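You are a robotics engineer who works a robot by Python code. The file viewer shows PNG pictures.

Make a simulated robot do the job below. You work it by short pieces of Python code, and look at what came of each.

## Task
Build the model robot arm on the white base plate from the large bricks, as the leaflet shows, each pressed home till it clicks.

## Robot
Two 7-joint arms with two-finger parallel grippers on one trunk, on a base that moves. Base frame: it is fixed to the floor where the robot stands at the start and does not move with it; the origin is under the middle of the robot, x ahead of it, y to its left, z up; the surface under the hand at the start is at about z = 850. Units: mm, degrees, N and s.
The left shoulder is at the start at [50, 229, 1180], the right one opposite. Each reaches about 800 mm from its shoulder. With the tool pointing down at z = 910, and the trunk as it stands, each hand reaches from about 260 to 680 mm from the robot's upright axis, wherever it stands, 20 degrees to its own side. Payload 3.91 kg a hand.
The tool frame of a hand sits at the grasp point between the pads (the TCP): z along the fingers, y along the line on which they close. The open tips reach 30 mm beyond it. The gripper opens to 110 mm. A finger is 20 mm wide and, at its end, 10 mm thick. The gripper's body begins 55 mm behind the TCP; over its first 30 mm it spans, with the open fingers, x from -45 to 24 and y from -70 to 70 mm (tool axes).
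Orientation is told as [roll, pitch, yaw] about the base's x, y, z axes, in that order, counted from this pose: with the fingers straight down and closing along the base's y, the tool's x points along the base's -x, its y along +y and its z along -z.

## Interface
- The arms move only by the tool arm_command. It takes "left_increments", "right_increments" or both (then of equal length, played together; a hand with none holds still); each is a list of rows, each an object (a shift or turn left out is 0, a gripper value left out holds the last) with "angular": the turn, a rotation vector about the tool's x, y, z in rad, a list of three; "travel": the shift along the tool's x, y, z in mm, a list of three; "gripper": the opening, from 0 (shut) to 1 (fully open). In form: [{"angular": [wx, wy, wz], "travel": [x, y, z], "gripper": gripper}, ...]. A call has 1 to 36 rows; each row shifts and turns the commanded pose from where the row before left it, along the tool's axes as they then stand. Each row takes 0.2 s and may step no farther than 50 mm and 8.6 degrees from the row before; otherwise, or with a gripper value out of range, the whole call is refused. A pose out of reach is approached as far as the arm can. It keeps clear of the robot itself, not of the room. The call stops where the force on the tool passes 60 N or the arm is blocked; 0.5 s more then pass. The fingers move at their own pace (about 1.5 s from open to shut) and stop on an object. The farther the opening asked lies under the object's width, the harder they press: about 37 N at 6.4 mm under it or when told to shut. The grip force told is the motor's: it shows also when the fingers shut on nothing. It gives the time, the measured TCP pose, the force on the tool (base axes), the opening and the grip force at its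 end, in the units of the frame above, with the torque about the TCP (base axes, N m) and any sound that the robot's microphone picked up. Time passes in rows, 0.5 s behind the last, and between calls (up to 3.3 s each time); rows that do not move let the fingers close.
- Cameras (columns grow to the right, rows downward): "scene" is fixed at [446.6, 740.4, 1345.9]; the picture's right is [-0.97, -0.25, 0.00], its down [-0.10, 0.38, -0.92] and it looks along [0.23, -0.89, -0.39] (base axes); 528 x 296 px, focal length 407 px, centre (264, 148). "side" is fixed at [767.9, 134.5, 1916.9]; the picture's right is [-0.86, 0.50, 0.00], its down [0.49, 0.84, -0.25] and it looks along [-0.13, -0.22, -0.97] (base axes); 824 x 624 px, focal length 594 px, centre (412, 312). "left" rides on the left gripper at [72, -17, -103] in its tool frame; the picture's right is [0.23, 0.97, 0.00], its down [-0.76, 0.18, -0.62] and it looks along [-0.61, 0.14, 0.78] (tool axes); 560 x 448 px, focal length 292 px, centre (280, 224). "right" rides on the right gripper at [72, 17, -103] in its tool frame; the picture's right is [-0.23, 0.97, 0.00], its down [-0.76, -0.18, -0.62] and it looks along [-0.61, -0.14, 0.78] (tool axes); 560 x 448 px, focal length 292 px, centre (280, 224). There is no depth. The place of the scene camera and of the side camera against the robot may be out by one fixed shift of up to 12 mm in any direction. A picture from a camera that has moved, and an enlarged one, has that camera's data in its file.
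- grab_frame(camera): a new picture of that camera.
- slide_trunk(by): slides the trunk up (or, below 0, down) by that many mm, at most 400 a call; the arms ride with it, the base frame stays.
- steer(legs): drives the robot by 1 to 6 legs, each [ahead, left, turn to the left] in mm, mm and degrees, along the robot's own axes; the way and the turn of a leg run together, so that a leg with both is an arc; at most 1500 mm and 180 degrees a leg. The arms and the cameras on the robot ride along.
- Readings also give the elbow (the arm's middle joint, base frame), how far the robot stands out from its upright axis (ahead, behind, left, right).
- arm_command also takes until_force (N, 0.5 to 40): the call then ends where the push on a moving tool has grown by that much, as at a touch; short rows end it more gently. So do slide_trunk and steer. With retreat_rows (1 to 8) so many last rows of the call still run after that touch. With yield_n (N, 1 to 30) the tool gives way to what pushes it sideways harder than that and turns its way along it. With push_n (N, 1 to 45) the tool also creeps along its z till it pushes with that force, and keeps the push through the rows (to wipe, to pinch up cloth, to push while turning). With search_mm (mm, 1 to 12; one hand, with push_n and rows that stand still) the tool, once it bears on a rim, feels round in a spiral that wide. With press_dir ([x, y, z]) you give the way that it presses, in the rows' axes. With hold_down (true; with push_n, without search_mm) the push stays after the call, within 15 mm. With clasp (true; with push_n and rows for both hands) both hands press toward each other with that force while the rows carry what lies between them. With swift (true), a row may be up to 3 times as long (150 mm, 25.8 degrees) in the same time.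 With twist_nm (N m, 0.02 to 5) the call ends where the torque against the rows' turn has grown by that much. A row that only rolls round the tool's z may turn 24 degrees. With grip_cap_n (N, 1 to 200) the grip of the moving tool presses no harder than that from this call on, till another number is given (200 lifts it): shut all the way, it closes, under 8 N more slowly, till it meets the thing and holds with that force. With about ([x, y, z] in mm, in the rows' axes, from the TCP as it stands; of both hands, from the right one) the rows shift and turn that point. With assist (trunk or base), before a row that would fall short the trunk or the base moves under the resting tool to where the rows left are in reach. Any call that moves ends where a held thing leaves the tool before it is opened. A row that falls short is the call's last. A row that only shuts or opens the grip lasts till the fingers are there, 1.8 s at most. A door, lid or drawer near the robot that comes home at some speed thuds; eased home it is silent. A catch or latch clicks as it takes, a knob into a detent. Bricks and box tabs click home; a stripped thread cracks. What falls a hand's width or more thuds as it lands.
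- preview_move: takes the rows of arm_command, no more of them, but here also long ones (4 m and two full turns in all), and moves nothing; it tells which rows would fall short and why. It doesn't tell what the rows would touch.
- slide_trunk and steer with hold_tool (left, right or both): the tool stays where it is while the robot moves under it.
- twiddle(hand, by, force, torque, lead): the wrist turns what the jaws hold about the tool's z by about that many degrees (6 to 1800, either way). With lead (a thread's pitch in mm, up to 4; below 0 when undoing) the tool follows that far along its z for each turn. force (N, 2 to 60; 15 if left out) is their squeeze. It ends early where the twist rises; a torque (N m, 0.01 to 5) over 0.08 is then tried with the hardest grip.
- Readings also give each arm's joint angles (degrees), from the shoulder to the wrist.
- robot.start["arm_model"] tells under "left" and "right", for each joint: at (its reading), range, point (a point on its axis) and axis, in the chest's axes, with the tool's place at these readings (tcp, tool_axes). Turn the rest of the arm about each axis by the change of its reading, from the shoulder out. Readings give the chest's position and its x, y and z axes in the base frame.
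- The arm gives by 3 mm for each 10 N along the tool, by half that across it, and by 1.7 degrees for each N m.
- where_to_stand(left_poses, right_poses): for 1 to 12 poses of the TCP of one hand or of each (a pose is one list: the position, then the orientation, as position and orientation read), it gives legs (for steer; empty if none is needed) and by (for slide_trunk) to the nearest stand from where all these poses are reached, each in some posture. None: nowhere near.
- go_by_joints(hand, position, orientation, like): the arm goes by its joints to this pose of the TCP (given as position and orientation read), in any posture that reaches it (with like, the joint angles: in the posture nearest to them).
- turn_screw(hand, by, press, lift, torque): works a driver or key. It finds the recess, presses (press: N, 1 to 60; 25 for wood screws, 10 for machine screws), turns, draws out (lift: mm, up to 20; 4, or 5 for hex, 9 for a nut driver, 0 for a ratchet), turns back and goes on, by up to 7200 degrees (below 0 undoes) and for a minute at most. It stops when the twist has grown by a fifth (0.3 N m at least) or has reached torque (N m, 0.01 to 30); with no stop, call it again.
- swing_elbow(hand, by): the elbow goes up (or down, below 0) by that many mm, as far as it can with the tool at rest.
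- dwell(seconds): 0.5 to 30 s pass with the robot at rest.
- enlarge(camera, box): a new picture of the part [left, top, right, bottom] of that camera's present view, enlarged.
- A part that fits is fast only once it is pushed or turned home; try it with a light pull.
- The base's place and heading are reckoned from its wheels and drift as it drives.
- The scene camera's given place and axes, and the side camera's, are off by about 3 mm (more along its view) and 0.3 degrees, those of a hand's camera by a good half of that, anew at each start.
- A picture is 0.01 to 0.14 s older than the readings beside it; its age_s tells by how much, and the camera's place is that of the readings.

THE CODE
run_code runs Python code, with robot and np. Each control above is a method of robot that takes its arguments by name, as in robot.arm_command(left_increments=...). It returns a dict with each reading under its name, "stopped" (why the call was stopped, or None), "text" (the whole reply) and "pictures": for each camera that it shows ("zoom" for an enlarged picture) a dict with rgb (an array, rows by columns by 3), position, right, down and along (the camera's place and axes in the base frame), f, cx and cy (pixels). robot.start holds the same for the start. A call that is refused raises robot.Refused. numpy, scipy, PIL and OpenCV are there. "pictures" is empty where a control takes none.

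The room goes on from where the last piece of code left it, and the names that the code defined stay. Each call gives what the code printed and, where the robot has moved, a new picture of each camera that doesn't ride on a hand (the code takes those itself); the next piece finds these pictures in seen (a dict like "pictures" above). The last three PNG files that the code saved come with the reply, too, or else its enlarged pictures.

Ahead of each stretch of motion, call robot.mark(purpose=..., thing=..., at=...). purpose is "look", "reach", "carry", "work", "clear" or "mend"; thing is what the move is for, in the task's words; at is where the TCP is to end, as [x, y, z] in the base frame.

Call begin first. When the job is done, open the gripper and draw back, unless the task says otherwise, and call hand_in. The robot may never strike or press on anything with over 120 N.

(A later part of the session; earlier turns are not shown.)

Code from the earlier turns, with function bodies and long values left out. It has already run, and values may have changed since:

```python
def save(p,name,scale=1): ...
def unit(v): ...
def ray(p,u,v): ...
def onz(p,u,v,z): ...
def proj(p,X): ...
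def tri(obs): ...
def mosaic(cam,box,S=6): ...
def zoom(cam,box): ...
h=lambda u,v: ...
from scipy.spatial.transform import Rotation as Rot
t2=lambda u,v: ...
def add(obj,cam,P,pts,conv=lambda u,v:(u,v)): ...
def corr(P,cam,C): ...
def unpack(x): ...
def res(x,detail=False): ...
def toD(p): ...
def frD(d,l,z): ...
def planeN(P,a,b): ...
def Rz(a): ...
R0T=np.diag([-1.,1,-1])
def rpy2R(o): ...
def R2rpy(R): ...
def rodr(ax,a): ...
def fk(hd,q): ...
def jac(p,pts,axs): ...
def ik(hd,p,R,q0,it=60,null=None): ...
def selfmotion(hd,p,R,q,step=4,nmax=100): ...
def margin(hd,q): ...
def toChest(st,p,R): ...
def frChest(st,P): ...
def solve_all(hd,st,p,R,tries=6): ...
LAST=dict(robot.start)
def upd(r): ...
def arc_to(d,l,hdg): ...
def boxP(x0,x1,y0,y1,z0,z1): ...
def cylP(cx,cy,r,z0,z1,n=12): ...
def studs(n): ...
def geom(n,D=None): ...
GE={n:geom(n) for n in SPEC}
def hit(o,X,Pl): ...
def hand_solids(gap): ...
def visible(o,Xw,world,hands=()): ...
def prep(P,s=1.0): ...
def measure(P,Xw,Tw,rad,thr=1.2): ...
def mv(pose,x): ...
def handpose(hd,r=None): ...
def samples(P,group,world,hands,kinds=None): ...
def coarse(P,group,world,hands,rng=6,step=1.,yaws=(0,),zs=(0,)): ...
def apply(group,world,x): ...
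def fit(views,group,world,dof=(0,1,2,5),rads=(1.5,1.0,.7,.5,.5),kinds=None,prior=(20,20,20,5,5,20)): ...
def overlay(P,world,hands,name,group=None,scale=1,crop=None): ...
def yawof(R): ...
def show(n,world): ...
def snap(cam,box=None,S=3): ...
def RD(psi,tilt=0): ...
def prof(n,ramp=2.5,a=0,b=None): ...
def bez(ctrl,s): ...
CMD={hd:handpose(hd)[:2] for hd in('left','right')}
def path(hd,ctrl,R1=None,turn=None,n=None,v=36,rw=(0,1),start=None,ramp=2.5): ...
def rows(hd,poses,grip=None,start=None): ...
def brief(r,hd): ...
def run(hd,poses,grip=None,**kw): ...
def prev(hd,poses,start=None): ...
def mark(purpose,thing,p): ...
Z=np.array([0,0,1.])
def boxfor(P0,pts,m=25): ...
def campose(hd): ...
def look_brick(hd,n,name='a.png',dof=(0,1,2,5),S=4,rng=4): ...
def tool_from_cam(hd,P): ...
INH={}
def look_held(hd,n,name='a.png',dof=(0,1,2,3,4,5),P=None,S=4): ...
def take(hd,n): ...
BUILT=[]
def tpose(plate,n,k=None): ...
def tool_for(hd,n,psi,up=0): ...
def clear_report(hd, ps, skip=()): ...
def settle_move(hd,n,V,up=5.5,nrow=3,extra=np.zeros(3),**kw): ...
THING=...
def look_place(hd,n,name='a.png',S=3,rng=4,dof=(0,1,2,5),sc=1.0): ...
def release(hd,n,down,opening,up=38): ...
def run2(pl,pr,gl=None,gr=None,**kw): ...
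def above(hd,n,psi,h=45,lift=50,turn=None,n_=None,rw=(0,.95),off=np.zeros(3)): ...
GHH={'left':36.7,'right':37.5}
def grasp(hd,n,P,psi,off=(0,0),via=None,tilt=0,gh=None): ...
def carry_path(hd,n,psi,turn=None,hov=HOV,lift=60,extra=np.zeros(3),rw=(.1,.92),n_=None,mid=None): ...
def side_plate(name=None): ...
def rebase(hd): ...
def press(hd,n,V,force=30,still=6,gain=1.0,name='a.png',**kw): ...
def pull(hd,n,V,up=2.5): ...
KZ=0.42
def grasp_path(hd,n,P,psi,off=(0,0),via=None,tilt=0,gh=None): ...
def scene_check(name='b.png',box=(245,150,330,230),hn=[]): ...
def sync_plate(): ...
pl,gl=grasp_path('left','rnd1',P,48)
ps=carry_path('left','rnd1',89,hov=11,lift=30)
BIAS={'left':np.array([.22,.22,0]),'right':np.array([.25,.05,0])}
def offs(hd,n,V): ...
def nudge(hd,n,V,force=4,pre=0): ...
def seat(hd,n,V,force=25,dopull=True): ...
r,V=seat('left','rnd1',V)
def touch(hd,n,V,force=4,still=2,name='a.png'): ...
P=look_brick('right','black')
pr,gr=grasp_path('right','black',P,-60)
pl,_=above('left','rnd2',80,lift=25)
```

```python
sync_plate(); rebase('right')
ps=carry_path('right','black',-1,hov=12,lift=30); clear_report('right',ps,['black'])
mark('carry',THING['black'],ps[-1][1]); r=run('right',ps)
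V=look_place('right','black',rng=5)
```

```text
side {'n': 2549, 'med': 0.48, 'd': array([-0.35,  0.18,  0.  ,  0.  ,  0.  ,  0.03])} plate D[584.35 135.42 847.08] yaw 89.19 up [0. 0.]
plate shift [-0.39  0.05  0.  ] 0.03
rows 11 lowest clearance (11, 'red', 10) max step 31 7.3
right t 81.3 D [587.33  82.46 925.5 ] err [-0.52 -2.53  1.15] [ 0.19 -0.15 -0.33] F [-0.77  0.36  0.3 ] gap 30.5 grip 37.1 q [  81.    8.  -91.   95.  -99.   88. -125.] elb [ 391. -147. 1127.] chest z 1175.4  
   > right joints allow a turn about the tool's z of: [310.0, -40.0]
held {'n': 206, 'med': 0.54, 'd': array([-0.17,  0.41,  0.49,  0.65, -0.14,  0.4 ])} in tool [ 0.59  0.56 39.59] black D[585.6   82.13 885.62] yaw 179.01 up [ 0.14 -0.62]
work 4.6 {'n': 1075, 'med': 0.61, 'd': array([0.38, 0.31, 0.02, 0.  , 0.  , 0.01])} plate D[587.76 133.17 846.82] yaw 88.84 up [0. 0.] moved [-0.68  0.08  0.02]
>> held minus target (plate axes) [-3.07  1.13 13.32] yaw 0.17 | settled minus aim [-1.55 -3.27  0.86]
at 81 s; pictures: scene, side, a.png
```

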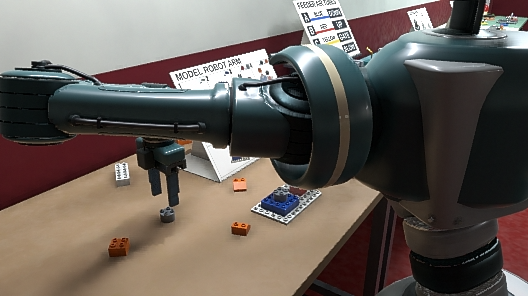

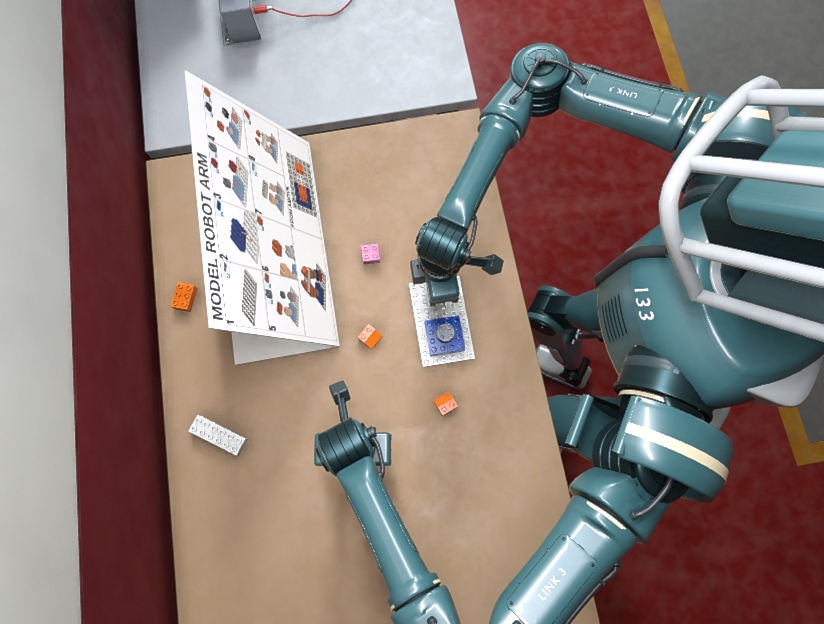

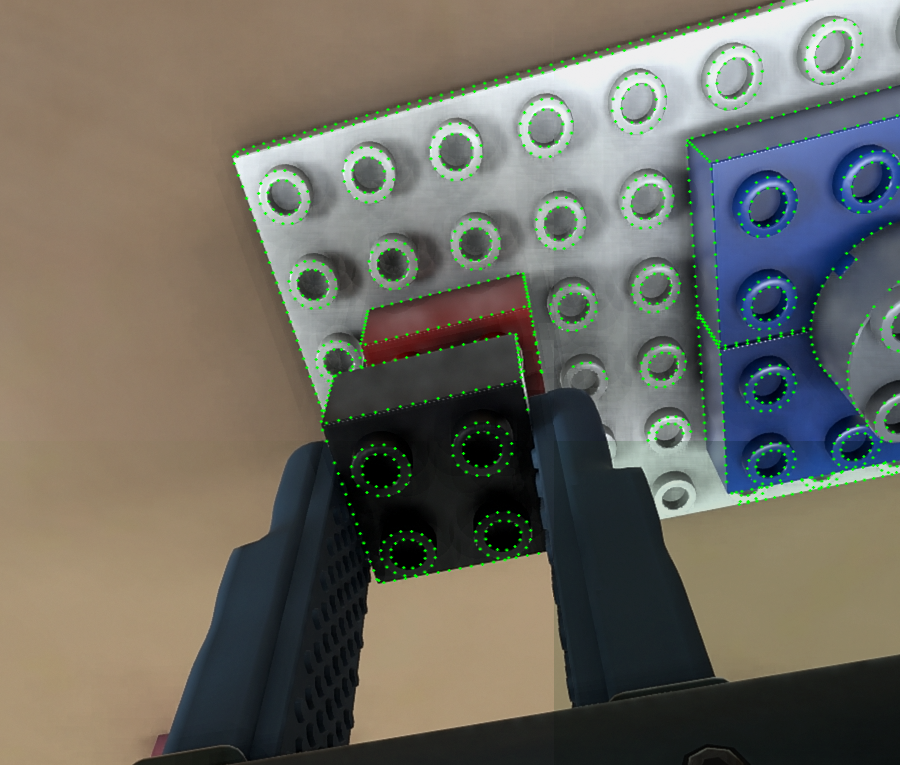

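```python
def look_held(hd,n,name='a.png',dof=(0,1,2,3,4,5),P=None,S=4,keep=False):
    P0=campose(hd); Rt,pt=tool_from_cam(hd,P0); Rl,tl=INH[hd]; ww={n:(Rt@Rl,pt+Rt@tl)}
    if P is None: P=snap(hd,boxfor(P0,GE[n][0]@ww[n][0].T+ww[n][1]),S)
    else: keep=True
    hn=[(Rt,pt,LAST[hd+'_finger_gap']+1.5)]
    if not keep: coarse(P,[n],ww,hn,4,.5,yaws=(-2,0,2))
    f=fit([(P,hn)],[n],ww,dof=dof,prior=(3,3,1,1,1,5)); new=(Rt.T@ww[n][0],Rt.T@(ww[n][1]-pt))
    if keep and np.linalg.norm(new[1]-tl)<1.0 and Rot.from_matrix(new[0]@Rl.T).magnitude()<np.radians(1.3):
        ww[n]=(Rt@Rl,pt+Rt@tl); print('held as before; refit differs',new[1]-tl)
    else: INH[hd]=new; print('held',f,'in tool',INH[hd][1],show(n,ww))
    if name: overlay(P,ww,hn,name,scale=1.5)
    return ww[n]
INH['right']=(Rot.from_matrix([INH['right'][0],R0T@Rz(90*round(yawof(R0T@INH['right'][0])/90))]).mean().as_matrix(),np.array([0.35,0.3,39.95]))
BIAS={'left':np.array([.1,.15,0]),'right':np.array([.1,.05,0])}
V=look_place('right','black',rng=2,name=None)
r,V=seat('right','black',V)
```

```text
held as before; refit differs [ 0.24  0.26 -0.37]
work 5.5 {'n': 1074, 'med': 0.61, 'd': array([-0., -0.,  0.,  0.,  0.,  0.])} plate D[587.76 133.17 846.82] yaw 88.84 up [0. 0.] moved [-0. -0.  0.]
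>> held minus target (plate axes) [-3.33  0.89 12.96] yaw -0.01 | settled minus aim [-1.55 -3.27  0.86]
right t 82.3 D [587.73  86.01 914.4 ] err [-1.03 -2.39 -3.99] [ 0.29  0.05 -0.04] F [-0.91 -0.12  4.7 ] gap 30.5 grip 36.7 q [  80.    7.  -92.   94. -100.   88. -126.] elb [ 390. -143. 1120.] chest z 1175.5  
   > right joints allow a turn about the tool's z of: [310.0, -40.0]
held as before; refit differs [ 0.12  0.11 -0.21]
work 4.4 {'n': 1086, 'med': 0.62, 'd': array([ 0.3 , -0.64,  0.43,  0.  ,  0.  , -0.85])} plate D[588.86 133.96 847.25] yaw 88.99 up [0. 0.] moved [1.1  0.79 0.43]
>> held minus target (plate axes) [ 0.09 -0.06  3.19] yaw 0.33 | settled minus aim [0. 0. 0.]
right t 83.7 D [587.52  85.72 912.1 ] err [-0.99 -0.16 -1.8 ] [ 0.19 -0.05 -0.04] F [-4.56 -2.09 25.9 ] gap 30.5 grip 37.1 q [  80.    7.  -92.   94. -100.   87. -126.] elb [ 393. -139. 1122.] chest z 1174.8  
   > right joints allow a turn about the tool's z of: [310.0, -40.0]
   > heard: click
moment [0.06, 0.28, -0.01]
held as before; refit differs [-0.11 -0.03  0.08]
work 4.6 {'n': 1067, 'med': 0.57, 'd': array([-0.07,  0.07, -0.5 ,  0.  ,  0.  , -0.12])} plate D[588.17 132.72 846.75] yaw 88.87 up [0. 0.] moved [-0.69 -1.24 -0.5 ]
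>> held minus target (plate axes) [ 0.1  -0.07  0.03] yaw 0.31 | settled minus aim [0. 0. 0.]
right t 84.7 D [586.96  85.51 914.2 ] err [-0.71  0.82 -0.5 ] [-0.01 -0.14  0.06] F [-0.29  0.21 -0.3 ] gap 30.5 grip 37.2 q [  80.    7.  -92.   94. -100.   87. -126.] elb [ 392. -140. 1124.] chest z 1174.9  
   > right joints allow a turn about the tool's z of: [310.0, -40.0]
held as before; refit differs [-0.08  0.02  0.  ]
work 4.3 {'n': 1072, 'med': 0.57, 'd': array([ 0.05, -0.51,  1.67,  0.  ,  0.  , -0.89])} plate D[588.05 133.19 848.41] yaw 88.98 up [0. 0.] moved [-0.12  0.48  1.67]
>> held minus target (plate axes) [ 0.11 -0.1   0.06] yaw 0.28 | settled minus aim [ 0.09  0.52 -0.81]
plate rose 1.7
at 85 s; pictures: scene, side, a.png
```

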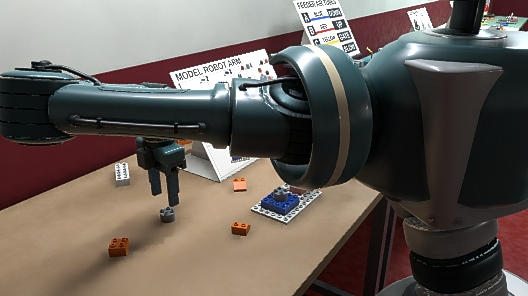

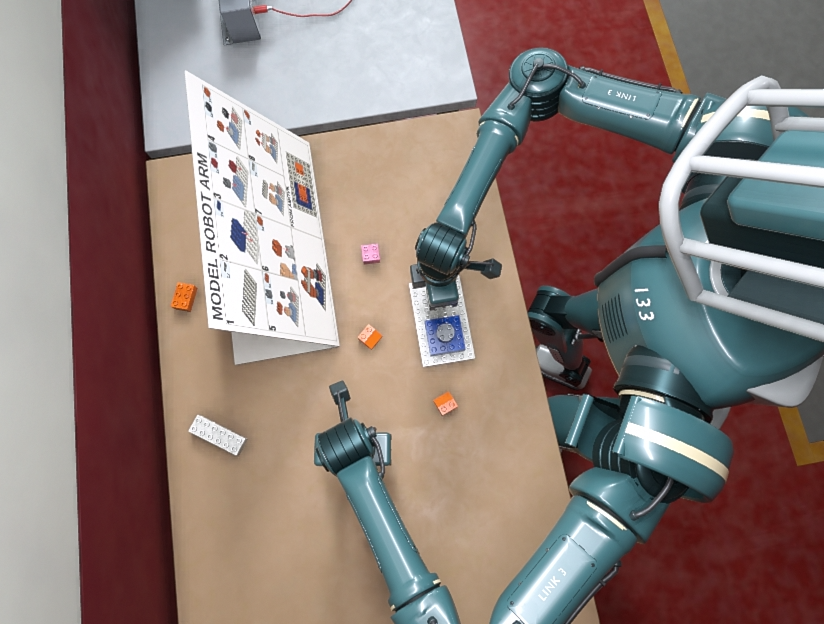

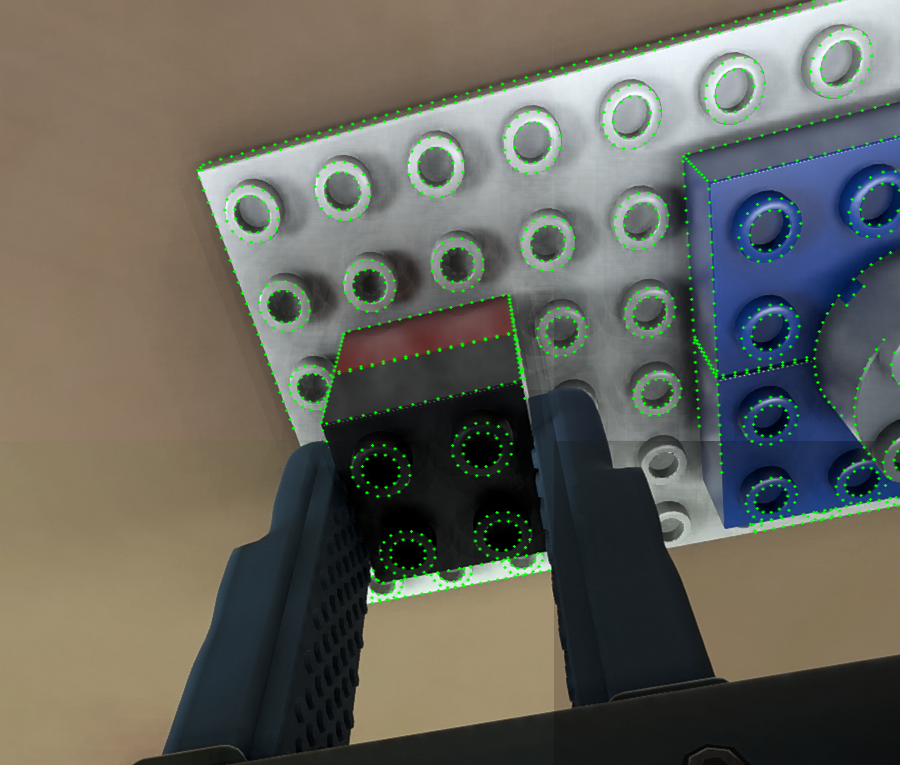

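```python
r=release('right','black',1.8,52)
rebase('right'); pr,_=above('right','orR',-40,lift=20); clear_report('right',pr)
mark('reach',THING['orR'],pr[-1][1]); r=run('right',pr)
P=look_brick('right','orR')
pr,gr=grasp_path('right','orR',P,-40); pr=pr[:-2]
mark('reach',THING['orR'],pr[-1][1]); r=run('right',pr,gr)
look_held('right','orR','b.png')
sync_plate(); rebase('right')
ps=carry_path('right','orR',-1,hov=12,lift=28,extra=frD(0,2,0)); clear_report('right',ps,['orR'])
for R_,p_ in ps: print(toD(p_))
```

```text
right t 86.6 D [588.58  83.98 951.1 ] err [ 0.92 -0.72  0.2 ] [-0.01 -0.04  0.06] F [-1.32  0.69  0.4 ] gap 52.2 grip 0.1 q [  84.    7.  -90.   95.  -96.   90. -125.] elb [ 395. -146. 1140.] chest z 1175.1  
   > right joints allow a turn about the tool's z of: [300.0, -40.0]
rows 8 lowest clearance (18, 'black', 1) max step 30 5.9
right t 88.5 D [511.52 -86.68 929.6 ] err [-3.7  0.3  1.3] [ 0.01 -0.14 -0.06] F [-0.33 -0.55 -0.3 ] gap 52.2 grip 0.0 q [  80.   39.  -89.  109.  -99.   88. -105.] elb [ 254. -244. 1132.] chest z 1175.1  
   > right joints allow a turn about the tool's z of: [280.0, -60.0]
5.2 {'n': 242, 'med': 0.47, 'd': array([-0.38,  0.24,  0.86,  0.  ,  0.  ,  0.02])} orR D[513.5  -86.29 847.09] yaw 140.14 up [0. 0.] moved [-1.73  0.69  0.86]
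right t 90.5 D [518.27 -85.92 886.4 ] err [-0.09  2.43  0.72] [-0.14 -0.01 -0.04] F [ 0.8  -0.45  0.2 ] gap 30.7 grip 37.3 q [  76.   37.  -91.  106. -103.   84. -106.] elb [ 261. -237. 1115.] chest z 1175.1  
   > right joints allow a turn about the tool's z of: [290.0, -60.0]
held {'n': 208, 'med': 0.43, 'd': array([ 0.13,  0.42,  0.38,  0.33, -0.28,  0.13])} in tool [ 0.29  0.32 39.62] orR D[517.3  -85.6  846.41] yaw 140.35 up [-0.11 -0.13]
side {'n': 2604, 'med': 0.49, 'd': array([ 0.2, -0. ,  0. ,  0. ,  0. ,  0.1])} plate D[584.55 135.49 847.08] yaw 89.28 up [0. 0.]
plate shift [0.19 0.07 0.  ] 0.1
rows 11 lowest clearance (11, 'rnd1', 10) max step 33 4.8
[517.64 -84.84 896.17]
[520.97 -73.12 919.63]
[528.15 -47.94 939.51]
[536.51 -18.59 952.08]
[545.29  12.23 960.07]
[554.25  43.67 964.79]
[563.29  75.39 966.76]
[572.34 107.15 965.95]
[581.3  138.61 961.41]
[588.06 162.33 951.61]
[589.43 167.11 943.1 ]
at 91 s; pictures: scene, side, a.png, b.png
```

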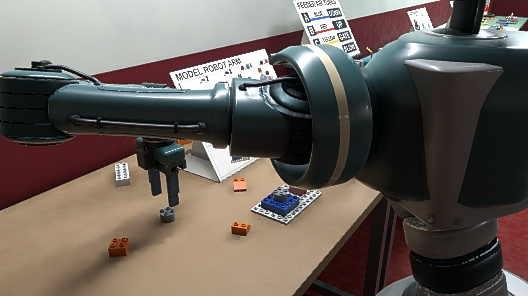

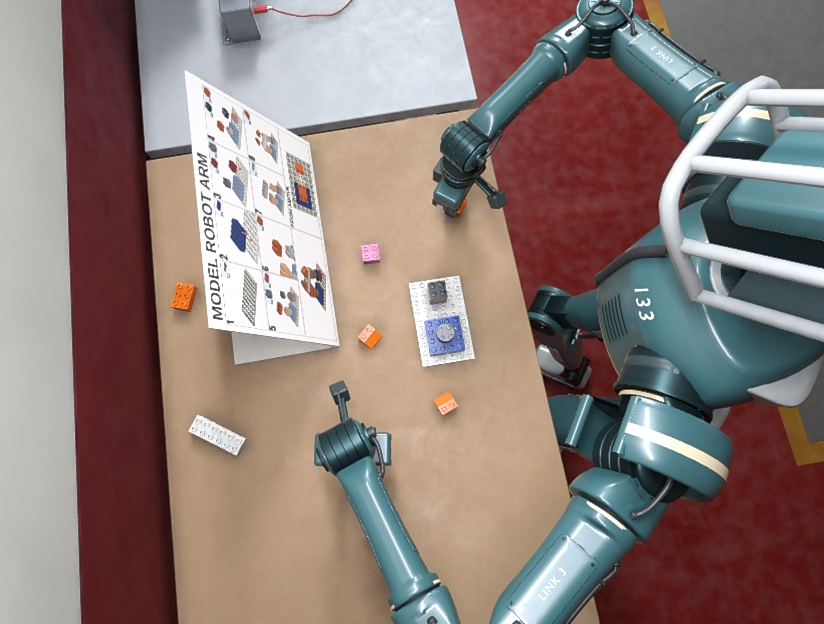

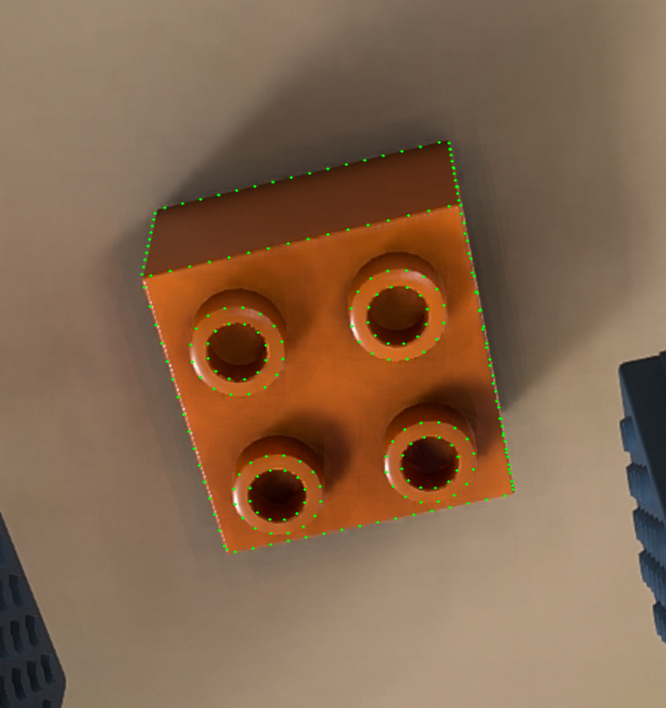

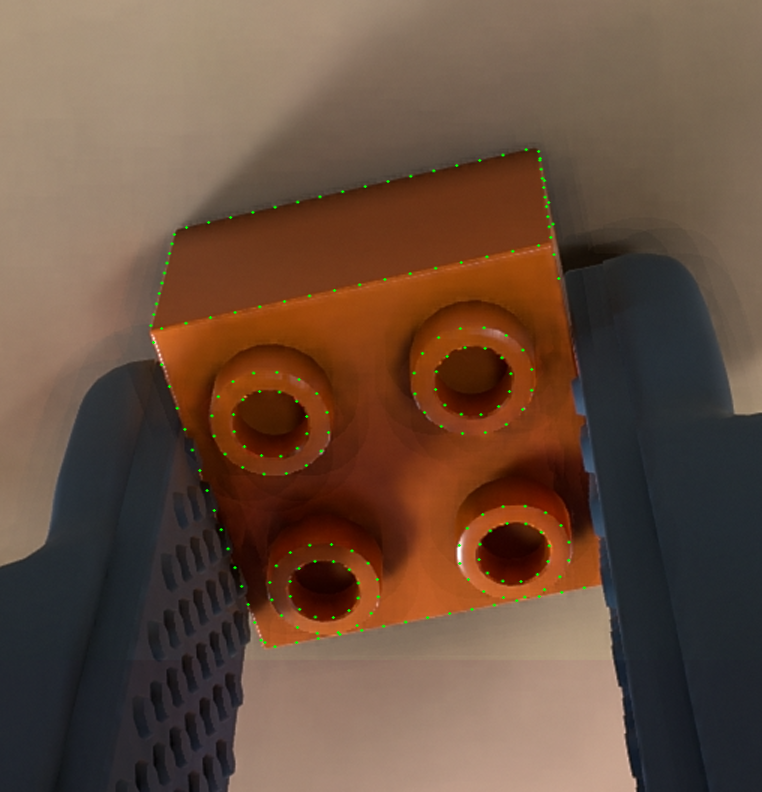

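```python
mark('carry',THING['orR'],ps[-1][1]); r=run('right',ps)
V=look_place('right','orR',rng=5)
```

```text
right t 93.1 D [589.49 166.07 942.2 ] err [ 0.07 -1.04 -0.9 ] [ 0.3  -0.06  0.05] F [-0.25 -0.2  -0.6 ] gap 30.7 grip 36.7 q [  82.   -5.  -91.   91.  -98.   90. -117.] elb [ 427.  -86. 1136.] chest z 1175.1  
   > right joints allow a turn about the tool's z of: [300.0, -50.0]
held as before; refit differs [ 0.34  0.18 -0.55]
work 4.5 {'n': 1420, 'med': 0.57, 'd': array([ 0.13,  0.25, -0.77,  0.  ,  0.  ,  0.04])} plate D[588.68 133.44 846.03] yaw 88.97 up [0. 0.] moved [ 0.04  0.28 -0.77]
>> held minus target (plate axes) [ 0.98  0.55 11.07] yaw 0.22 | settled minus aim [-0.49 -0.82 -1.7 ]
at 93 s; pictures: scene, side, a.png
```

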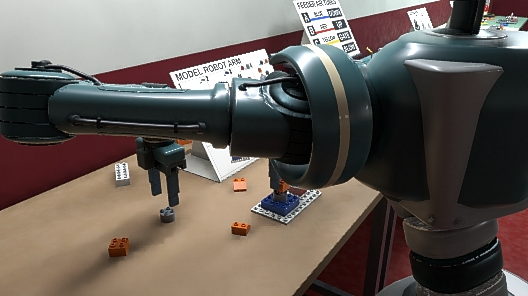

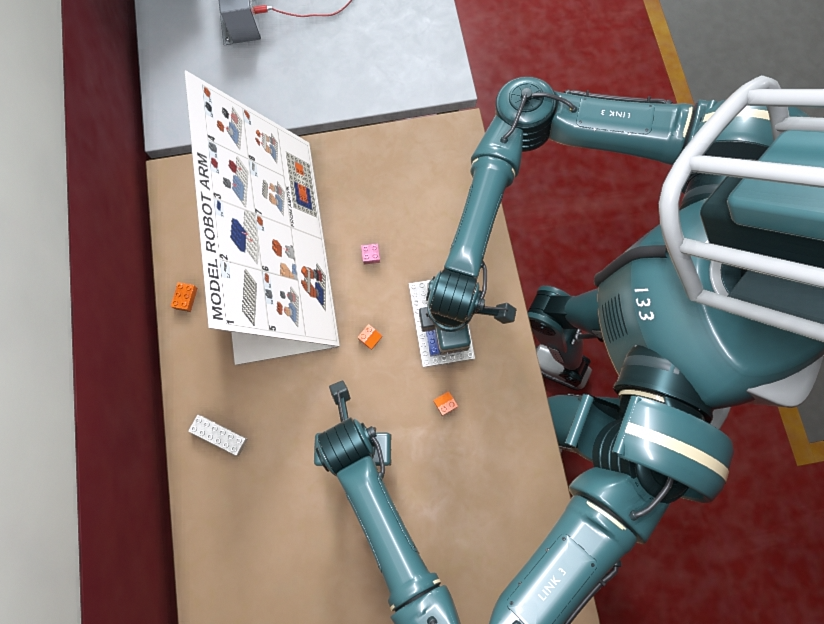

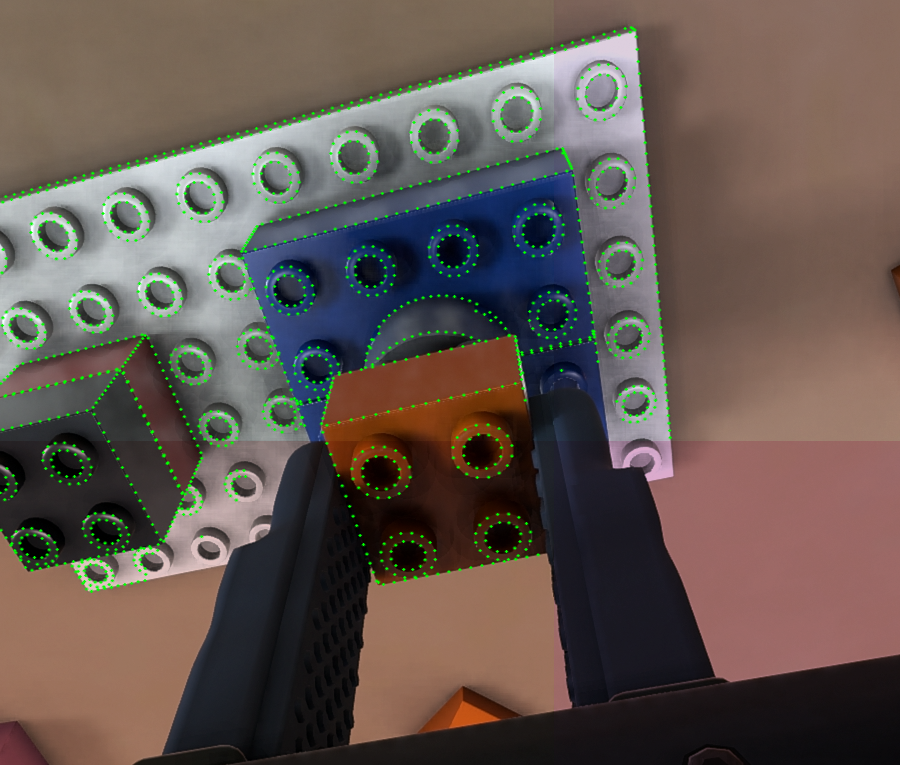

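```python
r,V=seat('right','orR',V)
```

```text
right t 94.1 D [589.75 164.78 935.4 ] err [-0.16 -1.45 -3.63] [ 0.4  -0.06 -0.13] F [-0.79 -0.18  7.7 ] gap 30.7 grip 37.0 q [  82.   -5.  -91.   91.  -98.   89. -117.] elb [ 428.  -92. 1132.] chest z 1175.2  
   > right joints allow a turn about the tool's z of: [300.0, -50.0]
held as before; refit differs [ 0.33  0.15 -0.54]
work 4.6 {'n': 1383, 'med': 0.55, 'd': array([-0.34,  0.11, -0.23,  0.  ,  0.  ,  0.06])} plate D[589.61 132.82 845.8 ] yaw 89.03 up [0. 0.] moved [ 0.93 -0.61 -0.23]
>> held minus target (plate axes) [-0.99 -0.02  4.26] yaw -0.28 | settled minus aim [0. 0. 0.]
right t 95.0 D [589.82 164.59 935.1 ] err [-0.24 -0.17  3.98] [ 0.2  -0.16 -0.13] F [ 0.27 -0.75  2.4 ] gap 30.7 grip 36.6 q [  82.   -5.  -92.   91.  -98.   89. -117.] elb [ 428.  -88. 1133.] chest z 1175.0  
   > right joints allow a turn about the tool's z of: [300.0, -50.0]
held as before; refit differs [ 0.38  0.21 -0.62]
work 4.1 {'n': 1361, 'med': 0.55, 'd': array([-0.66,  0.52,  1.83,  0.  ,  0.  , -0.3 ])} plate D[588.81 133.09 847.63] yaw 88.73 up [0. 0.] moved [-0.8   0.26  1.83]
>> held minus target (plate axes) [ 0.09 -0.02  3.52] yaw -0.1 | settled minus aim [0. 0. 0.]
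right t 96.5 D [590.97 165.22 931.1 ] err [ 1.4   0.15 -3.34] [ 0.3  -0.26 -0.03] F [-2.59 -2.54 25.3 ] gap 30.7 grip 37.4 q [  81.   -5.  -92.   90.  -99.   89. -117.] elb [ 430.  -86. 1129.] chest z 1174.8  
   > right joints allow a turn about the tool's z of: [300.0, -50.0]
   > heard: click
moment [0.01, 0.21, 0.03]
held as before; refit differs [ 0.38  0.18 -0.63]
work 3.8 {'n': 1338, 'med': 0.54, 'd': array([ 0.58, -0.91, -2.46,  0.  ,  0.  ,  0.08])} plate D[588.98 134.31 845.16] yaw 88.80 up [0. 0.] moved [ 0.17  1.22 -2.46]
>> held minus target (plate axes) [ 0.11 -0.09  0.07] yaw -0.04 | settled minus aim [0. 0. 0.]
right t 97.5 D [589.91 166.96 932.9 ] err [0.14 0.66 0.87] [ 0.3  -0.06 -0.03] F [ 0.34  0.23 -0.6 ] gap 30.7 grip 37.0 q [  82.   -5.  -92.   91.  -98.   89. -117.] elb [ 431.  -86. 1128.] chest z 1174.8  
   > right joints allow a turn about the tool's z of: [300.0, -50.0]
held as before; refit differs [ 0.37  0.21 -0.6 ]
work 4.1 {'n': 1342, 'med': 0.54, 'd': array([-0.22,  0.61,  2.34,  0.  ,  0.  , -0.19])} plate D[588.56 134.81 847.51] yaw 88.61 up [0. 0.] moved [-0.42  0.5   2.34]
>> held minus target (plate axes) [ 0.   -0.11  0.19] yaw -0.01 | settled minus aim [-0.25  0.28 -0.04]
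plate rose 2.3
at 98 s; pictures: scene, side, a.png
```

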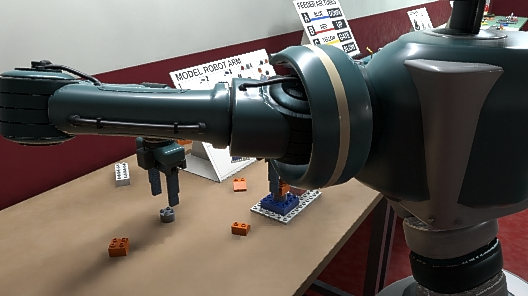

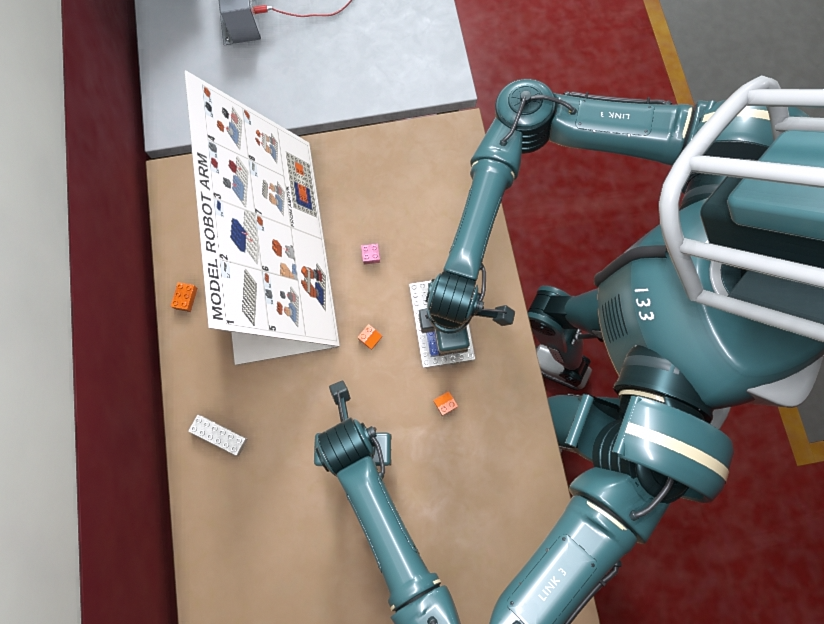

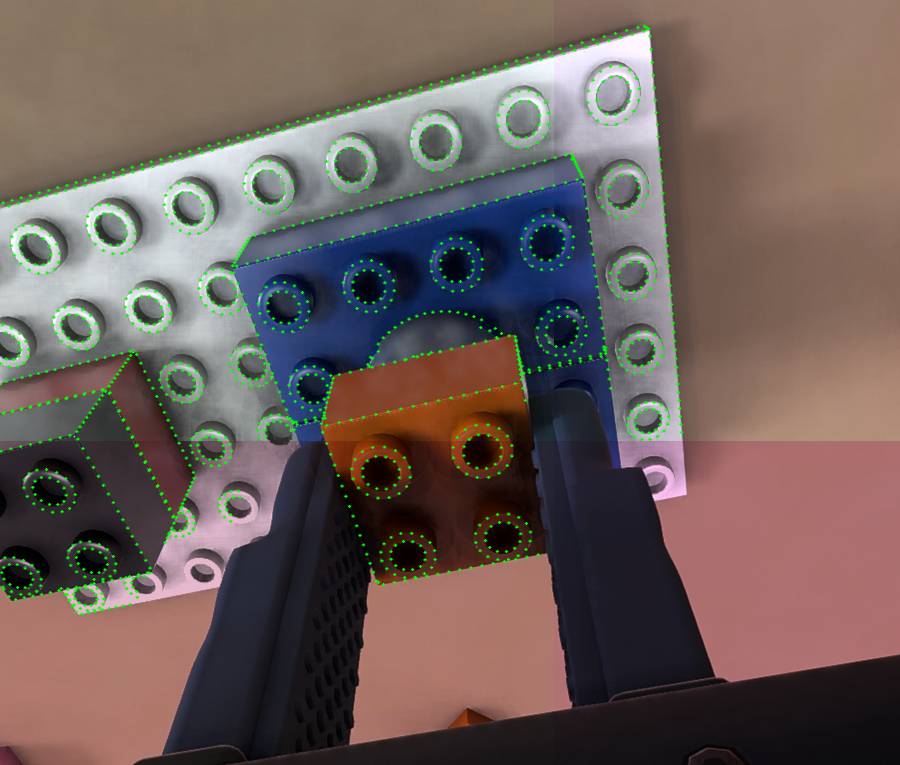

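```python
r=release('right','orR',2.2,52,up=34)
P=look_brick('left','rnd2')
pl,gl=grasp_path('left','rnd2',P,80)
rebase('right'); p0=CMD['right'][1]; park=frD(450,-150,1060)
pr=path('right',[p0+frD(-20,-60,60),park],RD(-25),n=12)
mark('reach',THING['rnd2'],pl[-1][1]); r=run2(pl,pr,gl,None)
look_held('left','rnd2','b.png')
sync_plate(); rebase('left')
ps=carry_path('left','rnd2',89,hov=12,lift=50,extra=frD(0,-1.5,0)); clear_report('left',ps,['rnd2'])
for R_,p_ in ps: print(toD(p_))
```

```text
right t 99.7 D [589.52 165.12 965.2 ] err [-0.26 -1.18  1.37] [ 0.3  -0.16 -0.03] F [-0.88 -0.21  0.  ] gap 52.4 grip 0.0 q [  85.   -5.  -89.   92.  -96.   92. -116.] elb [ 432.  -89. 1148.] chest z 1174.9  
   > right joints allow a turn about the tool's z of: [290.0, -50.0]
4.2 {'n': 198, 'med': 0.28, 'd': array([-0.38, -0.48,  0.83,  0.  ,  0.  , -0.1 ])} rnd2 D[767.01 338.13 849.31] yaw 169.65 up [0. 0.] moved [ 1.09 -1.18  0.83]
left t 102.6 D [768.23 337.86 887.4 ] err [2.76 0.76 0.38] [ 0.1  -0.02  0.19] F [ 0.09 -0.82 -0.4 ] gap 29.4 grip 36.5 q [ 102.   72. -124.  111.  -94.   68.  -27.] elb [ 665.  600. 1192.] chest z 1174.9  
   > left joints allow a turn about the tool's z of: [140.0, -200.0]
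   > right joints allow a turn about the tool's z of: [300.0, -40.0]
right t 102.6 D [ 450.74 -149.11 1056.6 ] err [ 0.74  0.89 -3.4 ] [ 0.32 -0.26  0.15] F [-0.68  0.39 -0.3 ] gap 52.4 grip 0.1 q [  89.   54.  -76.  115.  -84.  102. -128.] elb [ 179. -265. 1175.] chest z 1174.9  
   > left joints allow a turn about the tool's z of: [140.0, -200.0]
   > right joints allow a turn about the tool's z of: [300.0, -40.0]
held {'n': 183, 'med': 0.41, 'd': array([-0.06, -0.02, -0.2 ,  0.05,  0.03, -0.04])} in tool [-0.13  0.73 37.4 ] rnd2 D[766.6  337.52 849.31] yaw 169.83 up [ 0.07 -0.21]
side {'n': 2647, 'med': 0.48, 'd': array([-0.42,  0.16,  0.  ,  0.  ,  0.  , -0.3 ])} plate D[584.69 136.78 847.08] yaw 88.98 up [0. 0.]
plate shift [0.15 1.29 0.  ] -0.3
rows 13 lowest clearance (9, 'black', 12) max step 33 0.9
[766.84 336.49 896.79]
[761.15 328.55 921.21]
[747.66 309.74 944.14]
[730.92 286.4  959.78]
[712.87 261.23 970.4 ]
[694.22 235.23 977.39]
[675.28 208.82 981.5 ]
[656.21 182.23 983.01]
[637.13 155.63 981.9 ]
[618.21 129.24 977.63]
[599.91 103.73 968.47]
[587.66  86.66 952.94]
[586.    84.33 943.37]
at 103 s; pictures: scene, side, a.png, b.png
```

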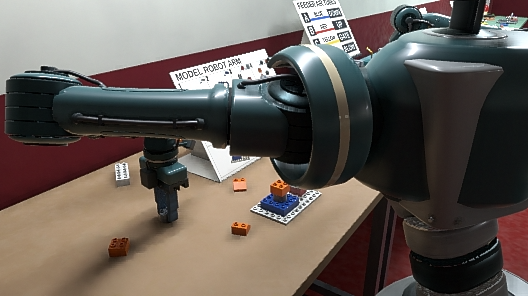

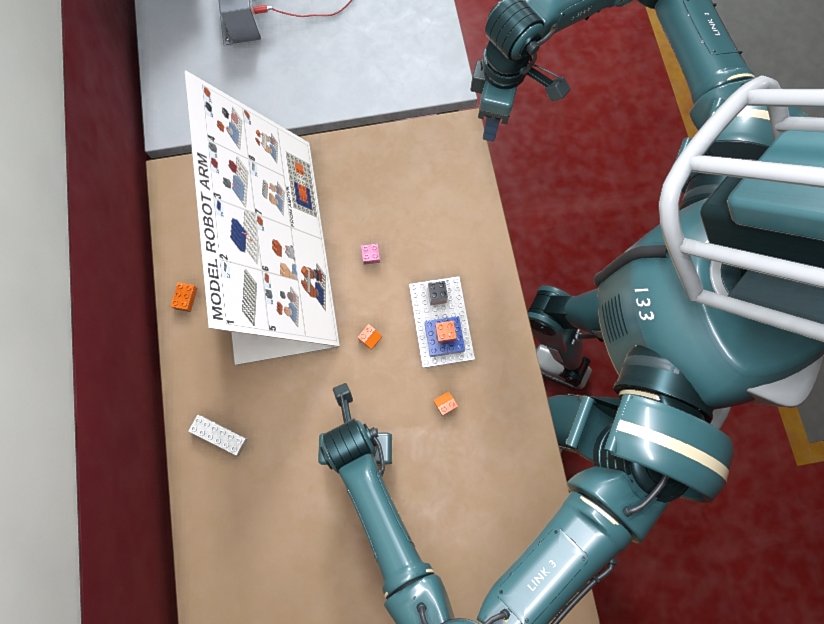

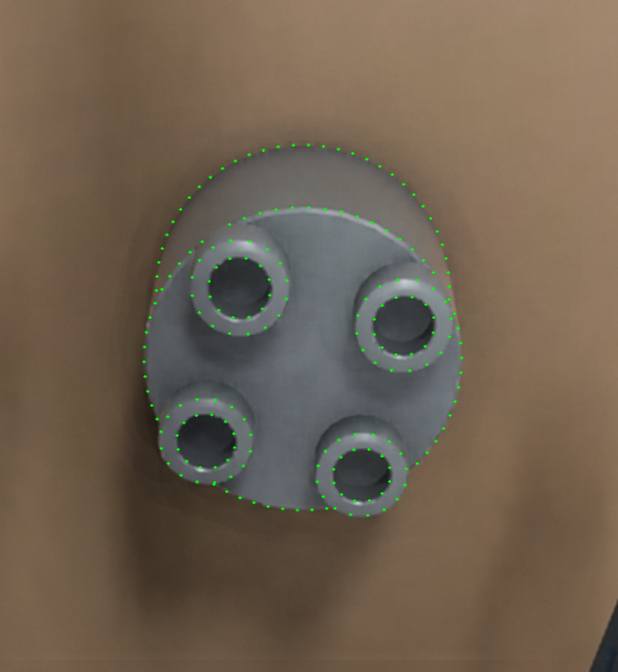

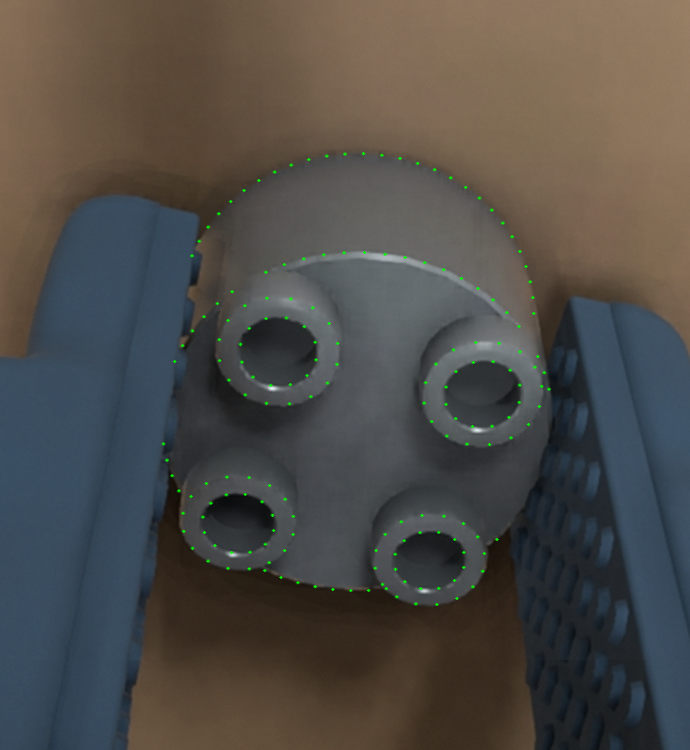

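```python
mark('carry',THING['rnd2'],ps[-1][1]); r=run('left',ps)
V=look_place('left','rnd2',rng=5)
```

```text
left t 105.5 D [586.5   83.86 944.3 ] err [ 0.5  -0.47  0.93] [ 0.22 -0.05 -0.18] F [-0.14  0.38  0.1 ] gap 29.4 grip 36.7 q [ 103.   22. -112.  110.  -84.   70.   27.] elb [ 703.  341. 1234.] chest z 1174.3  
   > left joints allow a turn about the tool's z of: [200.0, -160.0]
held as before; refit differs [ 0.28  0.29 -0.12]
work 5.0 {'n': 905, 'med': 0.53, 'd': array([-0.09, -0.36, -0.17,  0.  ,  0.  , -0.08])} plate D[586.88 132.64 849.12] yaw 88.51 up [0. 0.] moved [ 0.38 -1.31 -0.17]
>> held minus target (plate axes) [-1.65 -0.55 13.39] yaw -0.1 | settled minus aim [ 0.77 -1.61  1.21]
at 106 s; pictures: scene, side, a.png
```

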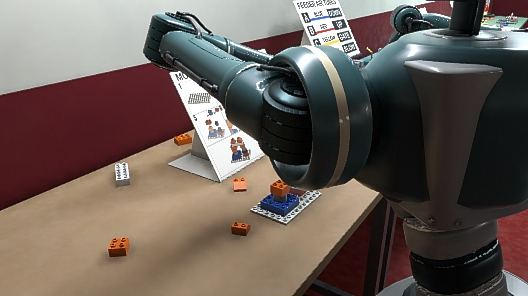

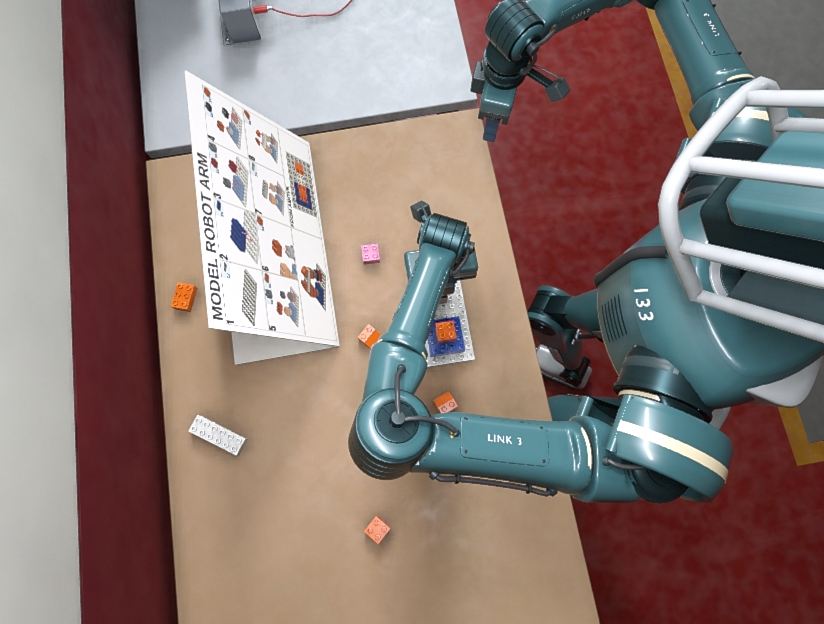

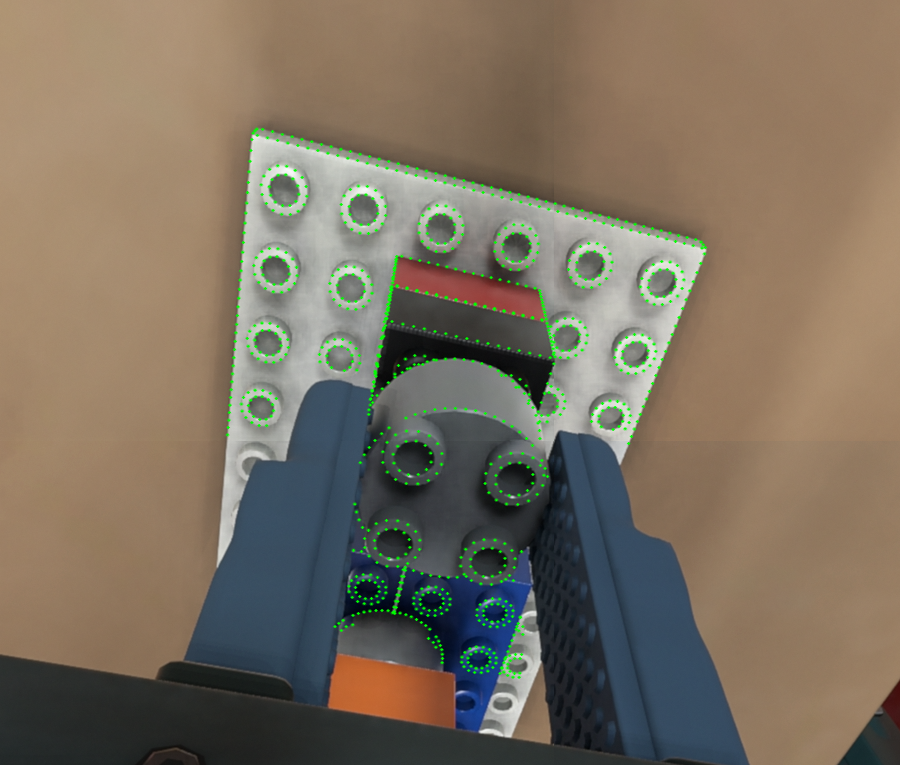

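```python
P,ww,(Rt,pt)=V; hn=[(Rt,pt,31)]
w2=dict(ww); grp=['plate']+BUILT
print(fit([(P,hn)],grp,w2,dof=range(6),prior=(20,20,20,1,1,5)),show('plate',w2))
print(w2['plate'][0].T@(w2['rnd2'][1]-tpose(w2['plate'],'rnd2')[1]))
P6=snap('left',(235,85,335,235),6); w3=dict(w2); overlay(P6,w3,hn,'a.png',scale=1.5)
print(fit([(P6,hn)],['black'],w3,dof=(0,1,5)))
```

```text
{'n': 919, 'med': 0.52, 'd': array([-0.01, -0.06, -0.08, -0.21,  0.03, -0.  ])} plate D[586.89 132.59 849.04] yaw 88.50 up [-0.04  0.21]
[-1.8  -0.59 13.29]
{'n': 98, 'med': 0.28, 'd': array([0.1 , 0.19, 0.  , 0.  , 0.  , 0.01])}
at 106 s; pictures: a.png
```

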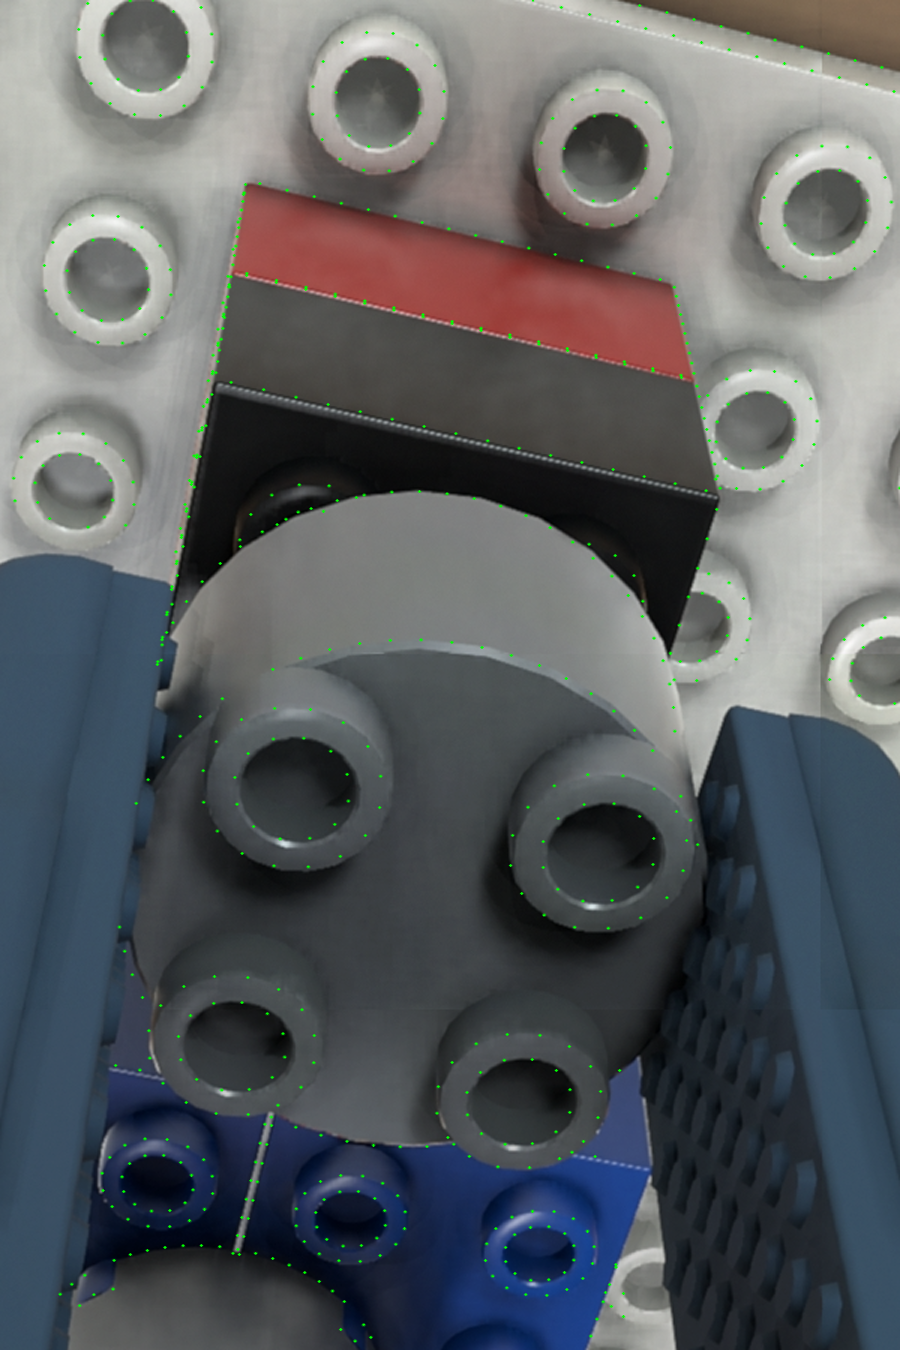

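```python
look_held('left','rnd2',None,S=6)
V=look_place('left','rnd2',rng=2,name=None)
r,V=seat('left','rnd2',V)
```

```text
held {'n': 186, 'med': 0.34, 'd': array([ 0.15, -0.04,  0.07, -0.28,  0.15, -0.01])} in tool [ 0.04  1.04 37.33] rnd2 D[585.81  82.84 907.26] yaw 178.39 up [-0.03  0.09]
held as before; refit differs [ 0.11 -0.02 -0.05]
work 5.7 {'n': 907, 'med': 0.54, 'd': array([-0., -0.,  0.,  0.,  0.,  0.])} plate D[586.88 132.64 849.12] yaw 88.51 up [0. 0.] moved [-0. -0.  0.]
>> held minus target (plate axes) [-1.82 -0.23 13.46] yaw -0.11 | settled minus aim [ 0.77 -1.61  1.21]
left t 106.5 D [585.77  87.32 935.  ] err [ 0.1   1.06 -1.92] [ 0.22 -0.15 -0.29] F [0.07 0.98 4.2 ] gap 29.5 grip 37.0 q [ 102.   22. -113.  110.  -85.   70.   28.] elb [ 706.  341. 1232.] chest z 1174.4  
   > left joints allow a turn about the tool's z of: [200.0, -140.0]
held as before; refit differs [ 0.07 -0.07  0.03]
work 4.4 {'n': 864, 'med': 0.51, 'd': array([ 0.7 ,  0.57, -1.14,  0.  ,  0.  , -0.17])} plate D[588.28 133.76 847.99] yaw 88.33 up [0. 0.] moved [ 1.4   1.12 -1.14]
>> held minus target (plate axes) [-0.08  0.06  3.59] yaw 0.03 | settled minus aim [0. 0. 0.]
left t 108.1 D [585.8   87.22 933.1 ] err [-1.92  1.71  1.28] [ 0.12 -0.15 -0.19] F [ 1.25  3.86 23.1 ] gap 29.4 grip 37.0 q [ 102.   22. -113.  110.  -86.   69.   28.] elb [ 705.  340. 1224.] chest z 1173.8  
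   > left joints allow a turn about the tool's z of: [200.0, -140.0]
   > heard: click
moment [0.23, 0.15, -0.13]
held as before; refit differs [-0.03  0.05 -0.  ]
work 4.9 {'n': 825, 'med': 0.5, 'd': array([-0.48, -0.24,  0.74,  0.  ,  0.  ,  0.04])} plate D[586.28 134.9  848.73] yaw 88.38 up [0. 0.] moved [-1.99  1.15  0.74]
>> held minus target (plate axes) [-0.21  0.03  0.25] yaw 0.14 | settled minus aim [0. 0. 0.]
left t 108.7 D [585.67  87.28 933.2 ] err [-0.04  0.65 -0.29] [ 0.12 -0.15 -0.19] F [0.46 0.49 0.  ] gap 29.4 grip 36.8 q [ 102.   22. -113.  110.  -86.   69.   28.] elb [ 708.  343. 1229.] chest z 1174.6  
   > left joints allow a turn about the tool's z of: [200.0, -160.0]
held as before; refit differs [-0.06 -0.1  -0.02]
work 5.8 {'n': 815, 'med': 0.49, 'd': array([-0.03, -0.06,  0.05,  0.  ,  0.  , -0.02])} plate D[586.27 134.84 848.78] yaw 88.36 up [0. 0.] moved [-0.01 -0.06  0.05]
>> held minus target (plate axes) [-0.2   0.16  0.29] yaw 0.16 | settled minus aim [-0.11 -0.04 -2.41]
plate rose 0.1
at 109 s; pictures: scene, side, a.png
```

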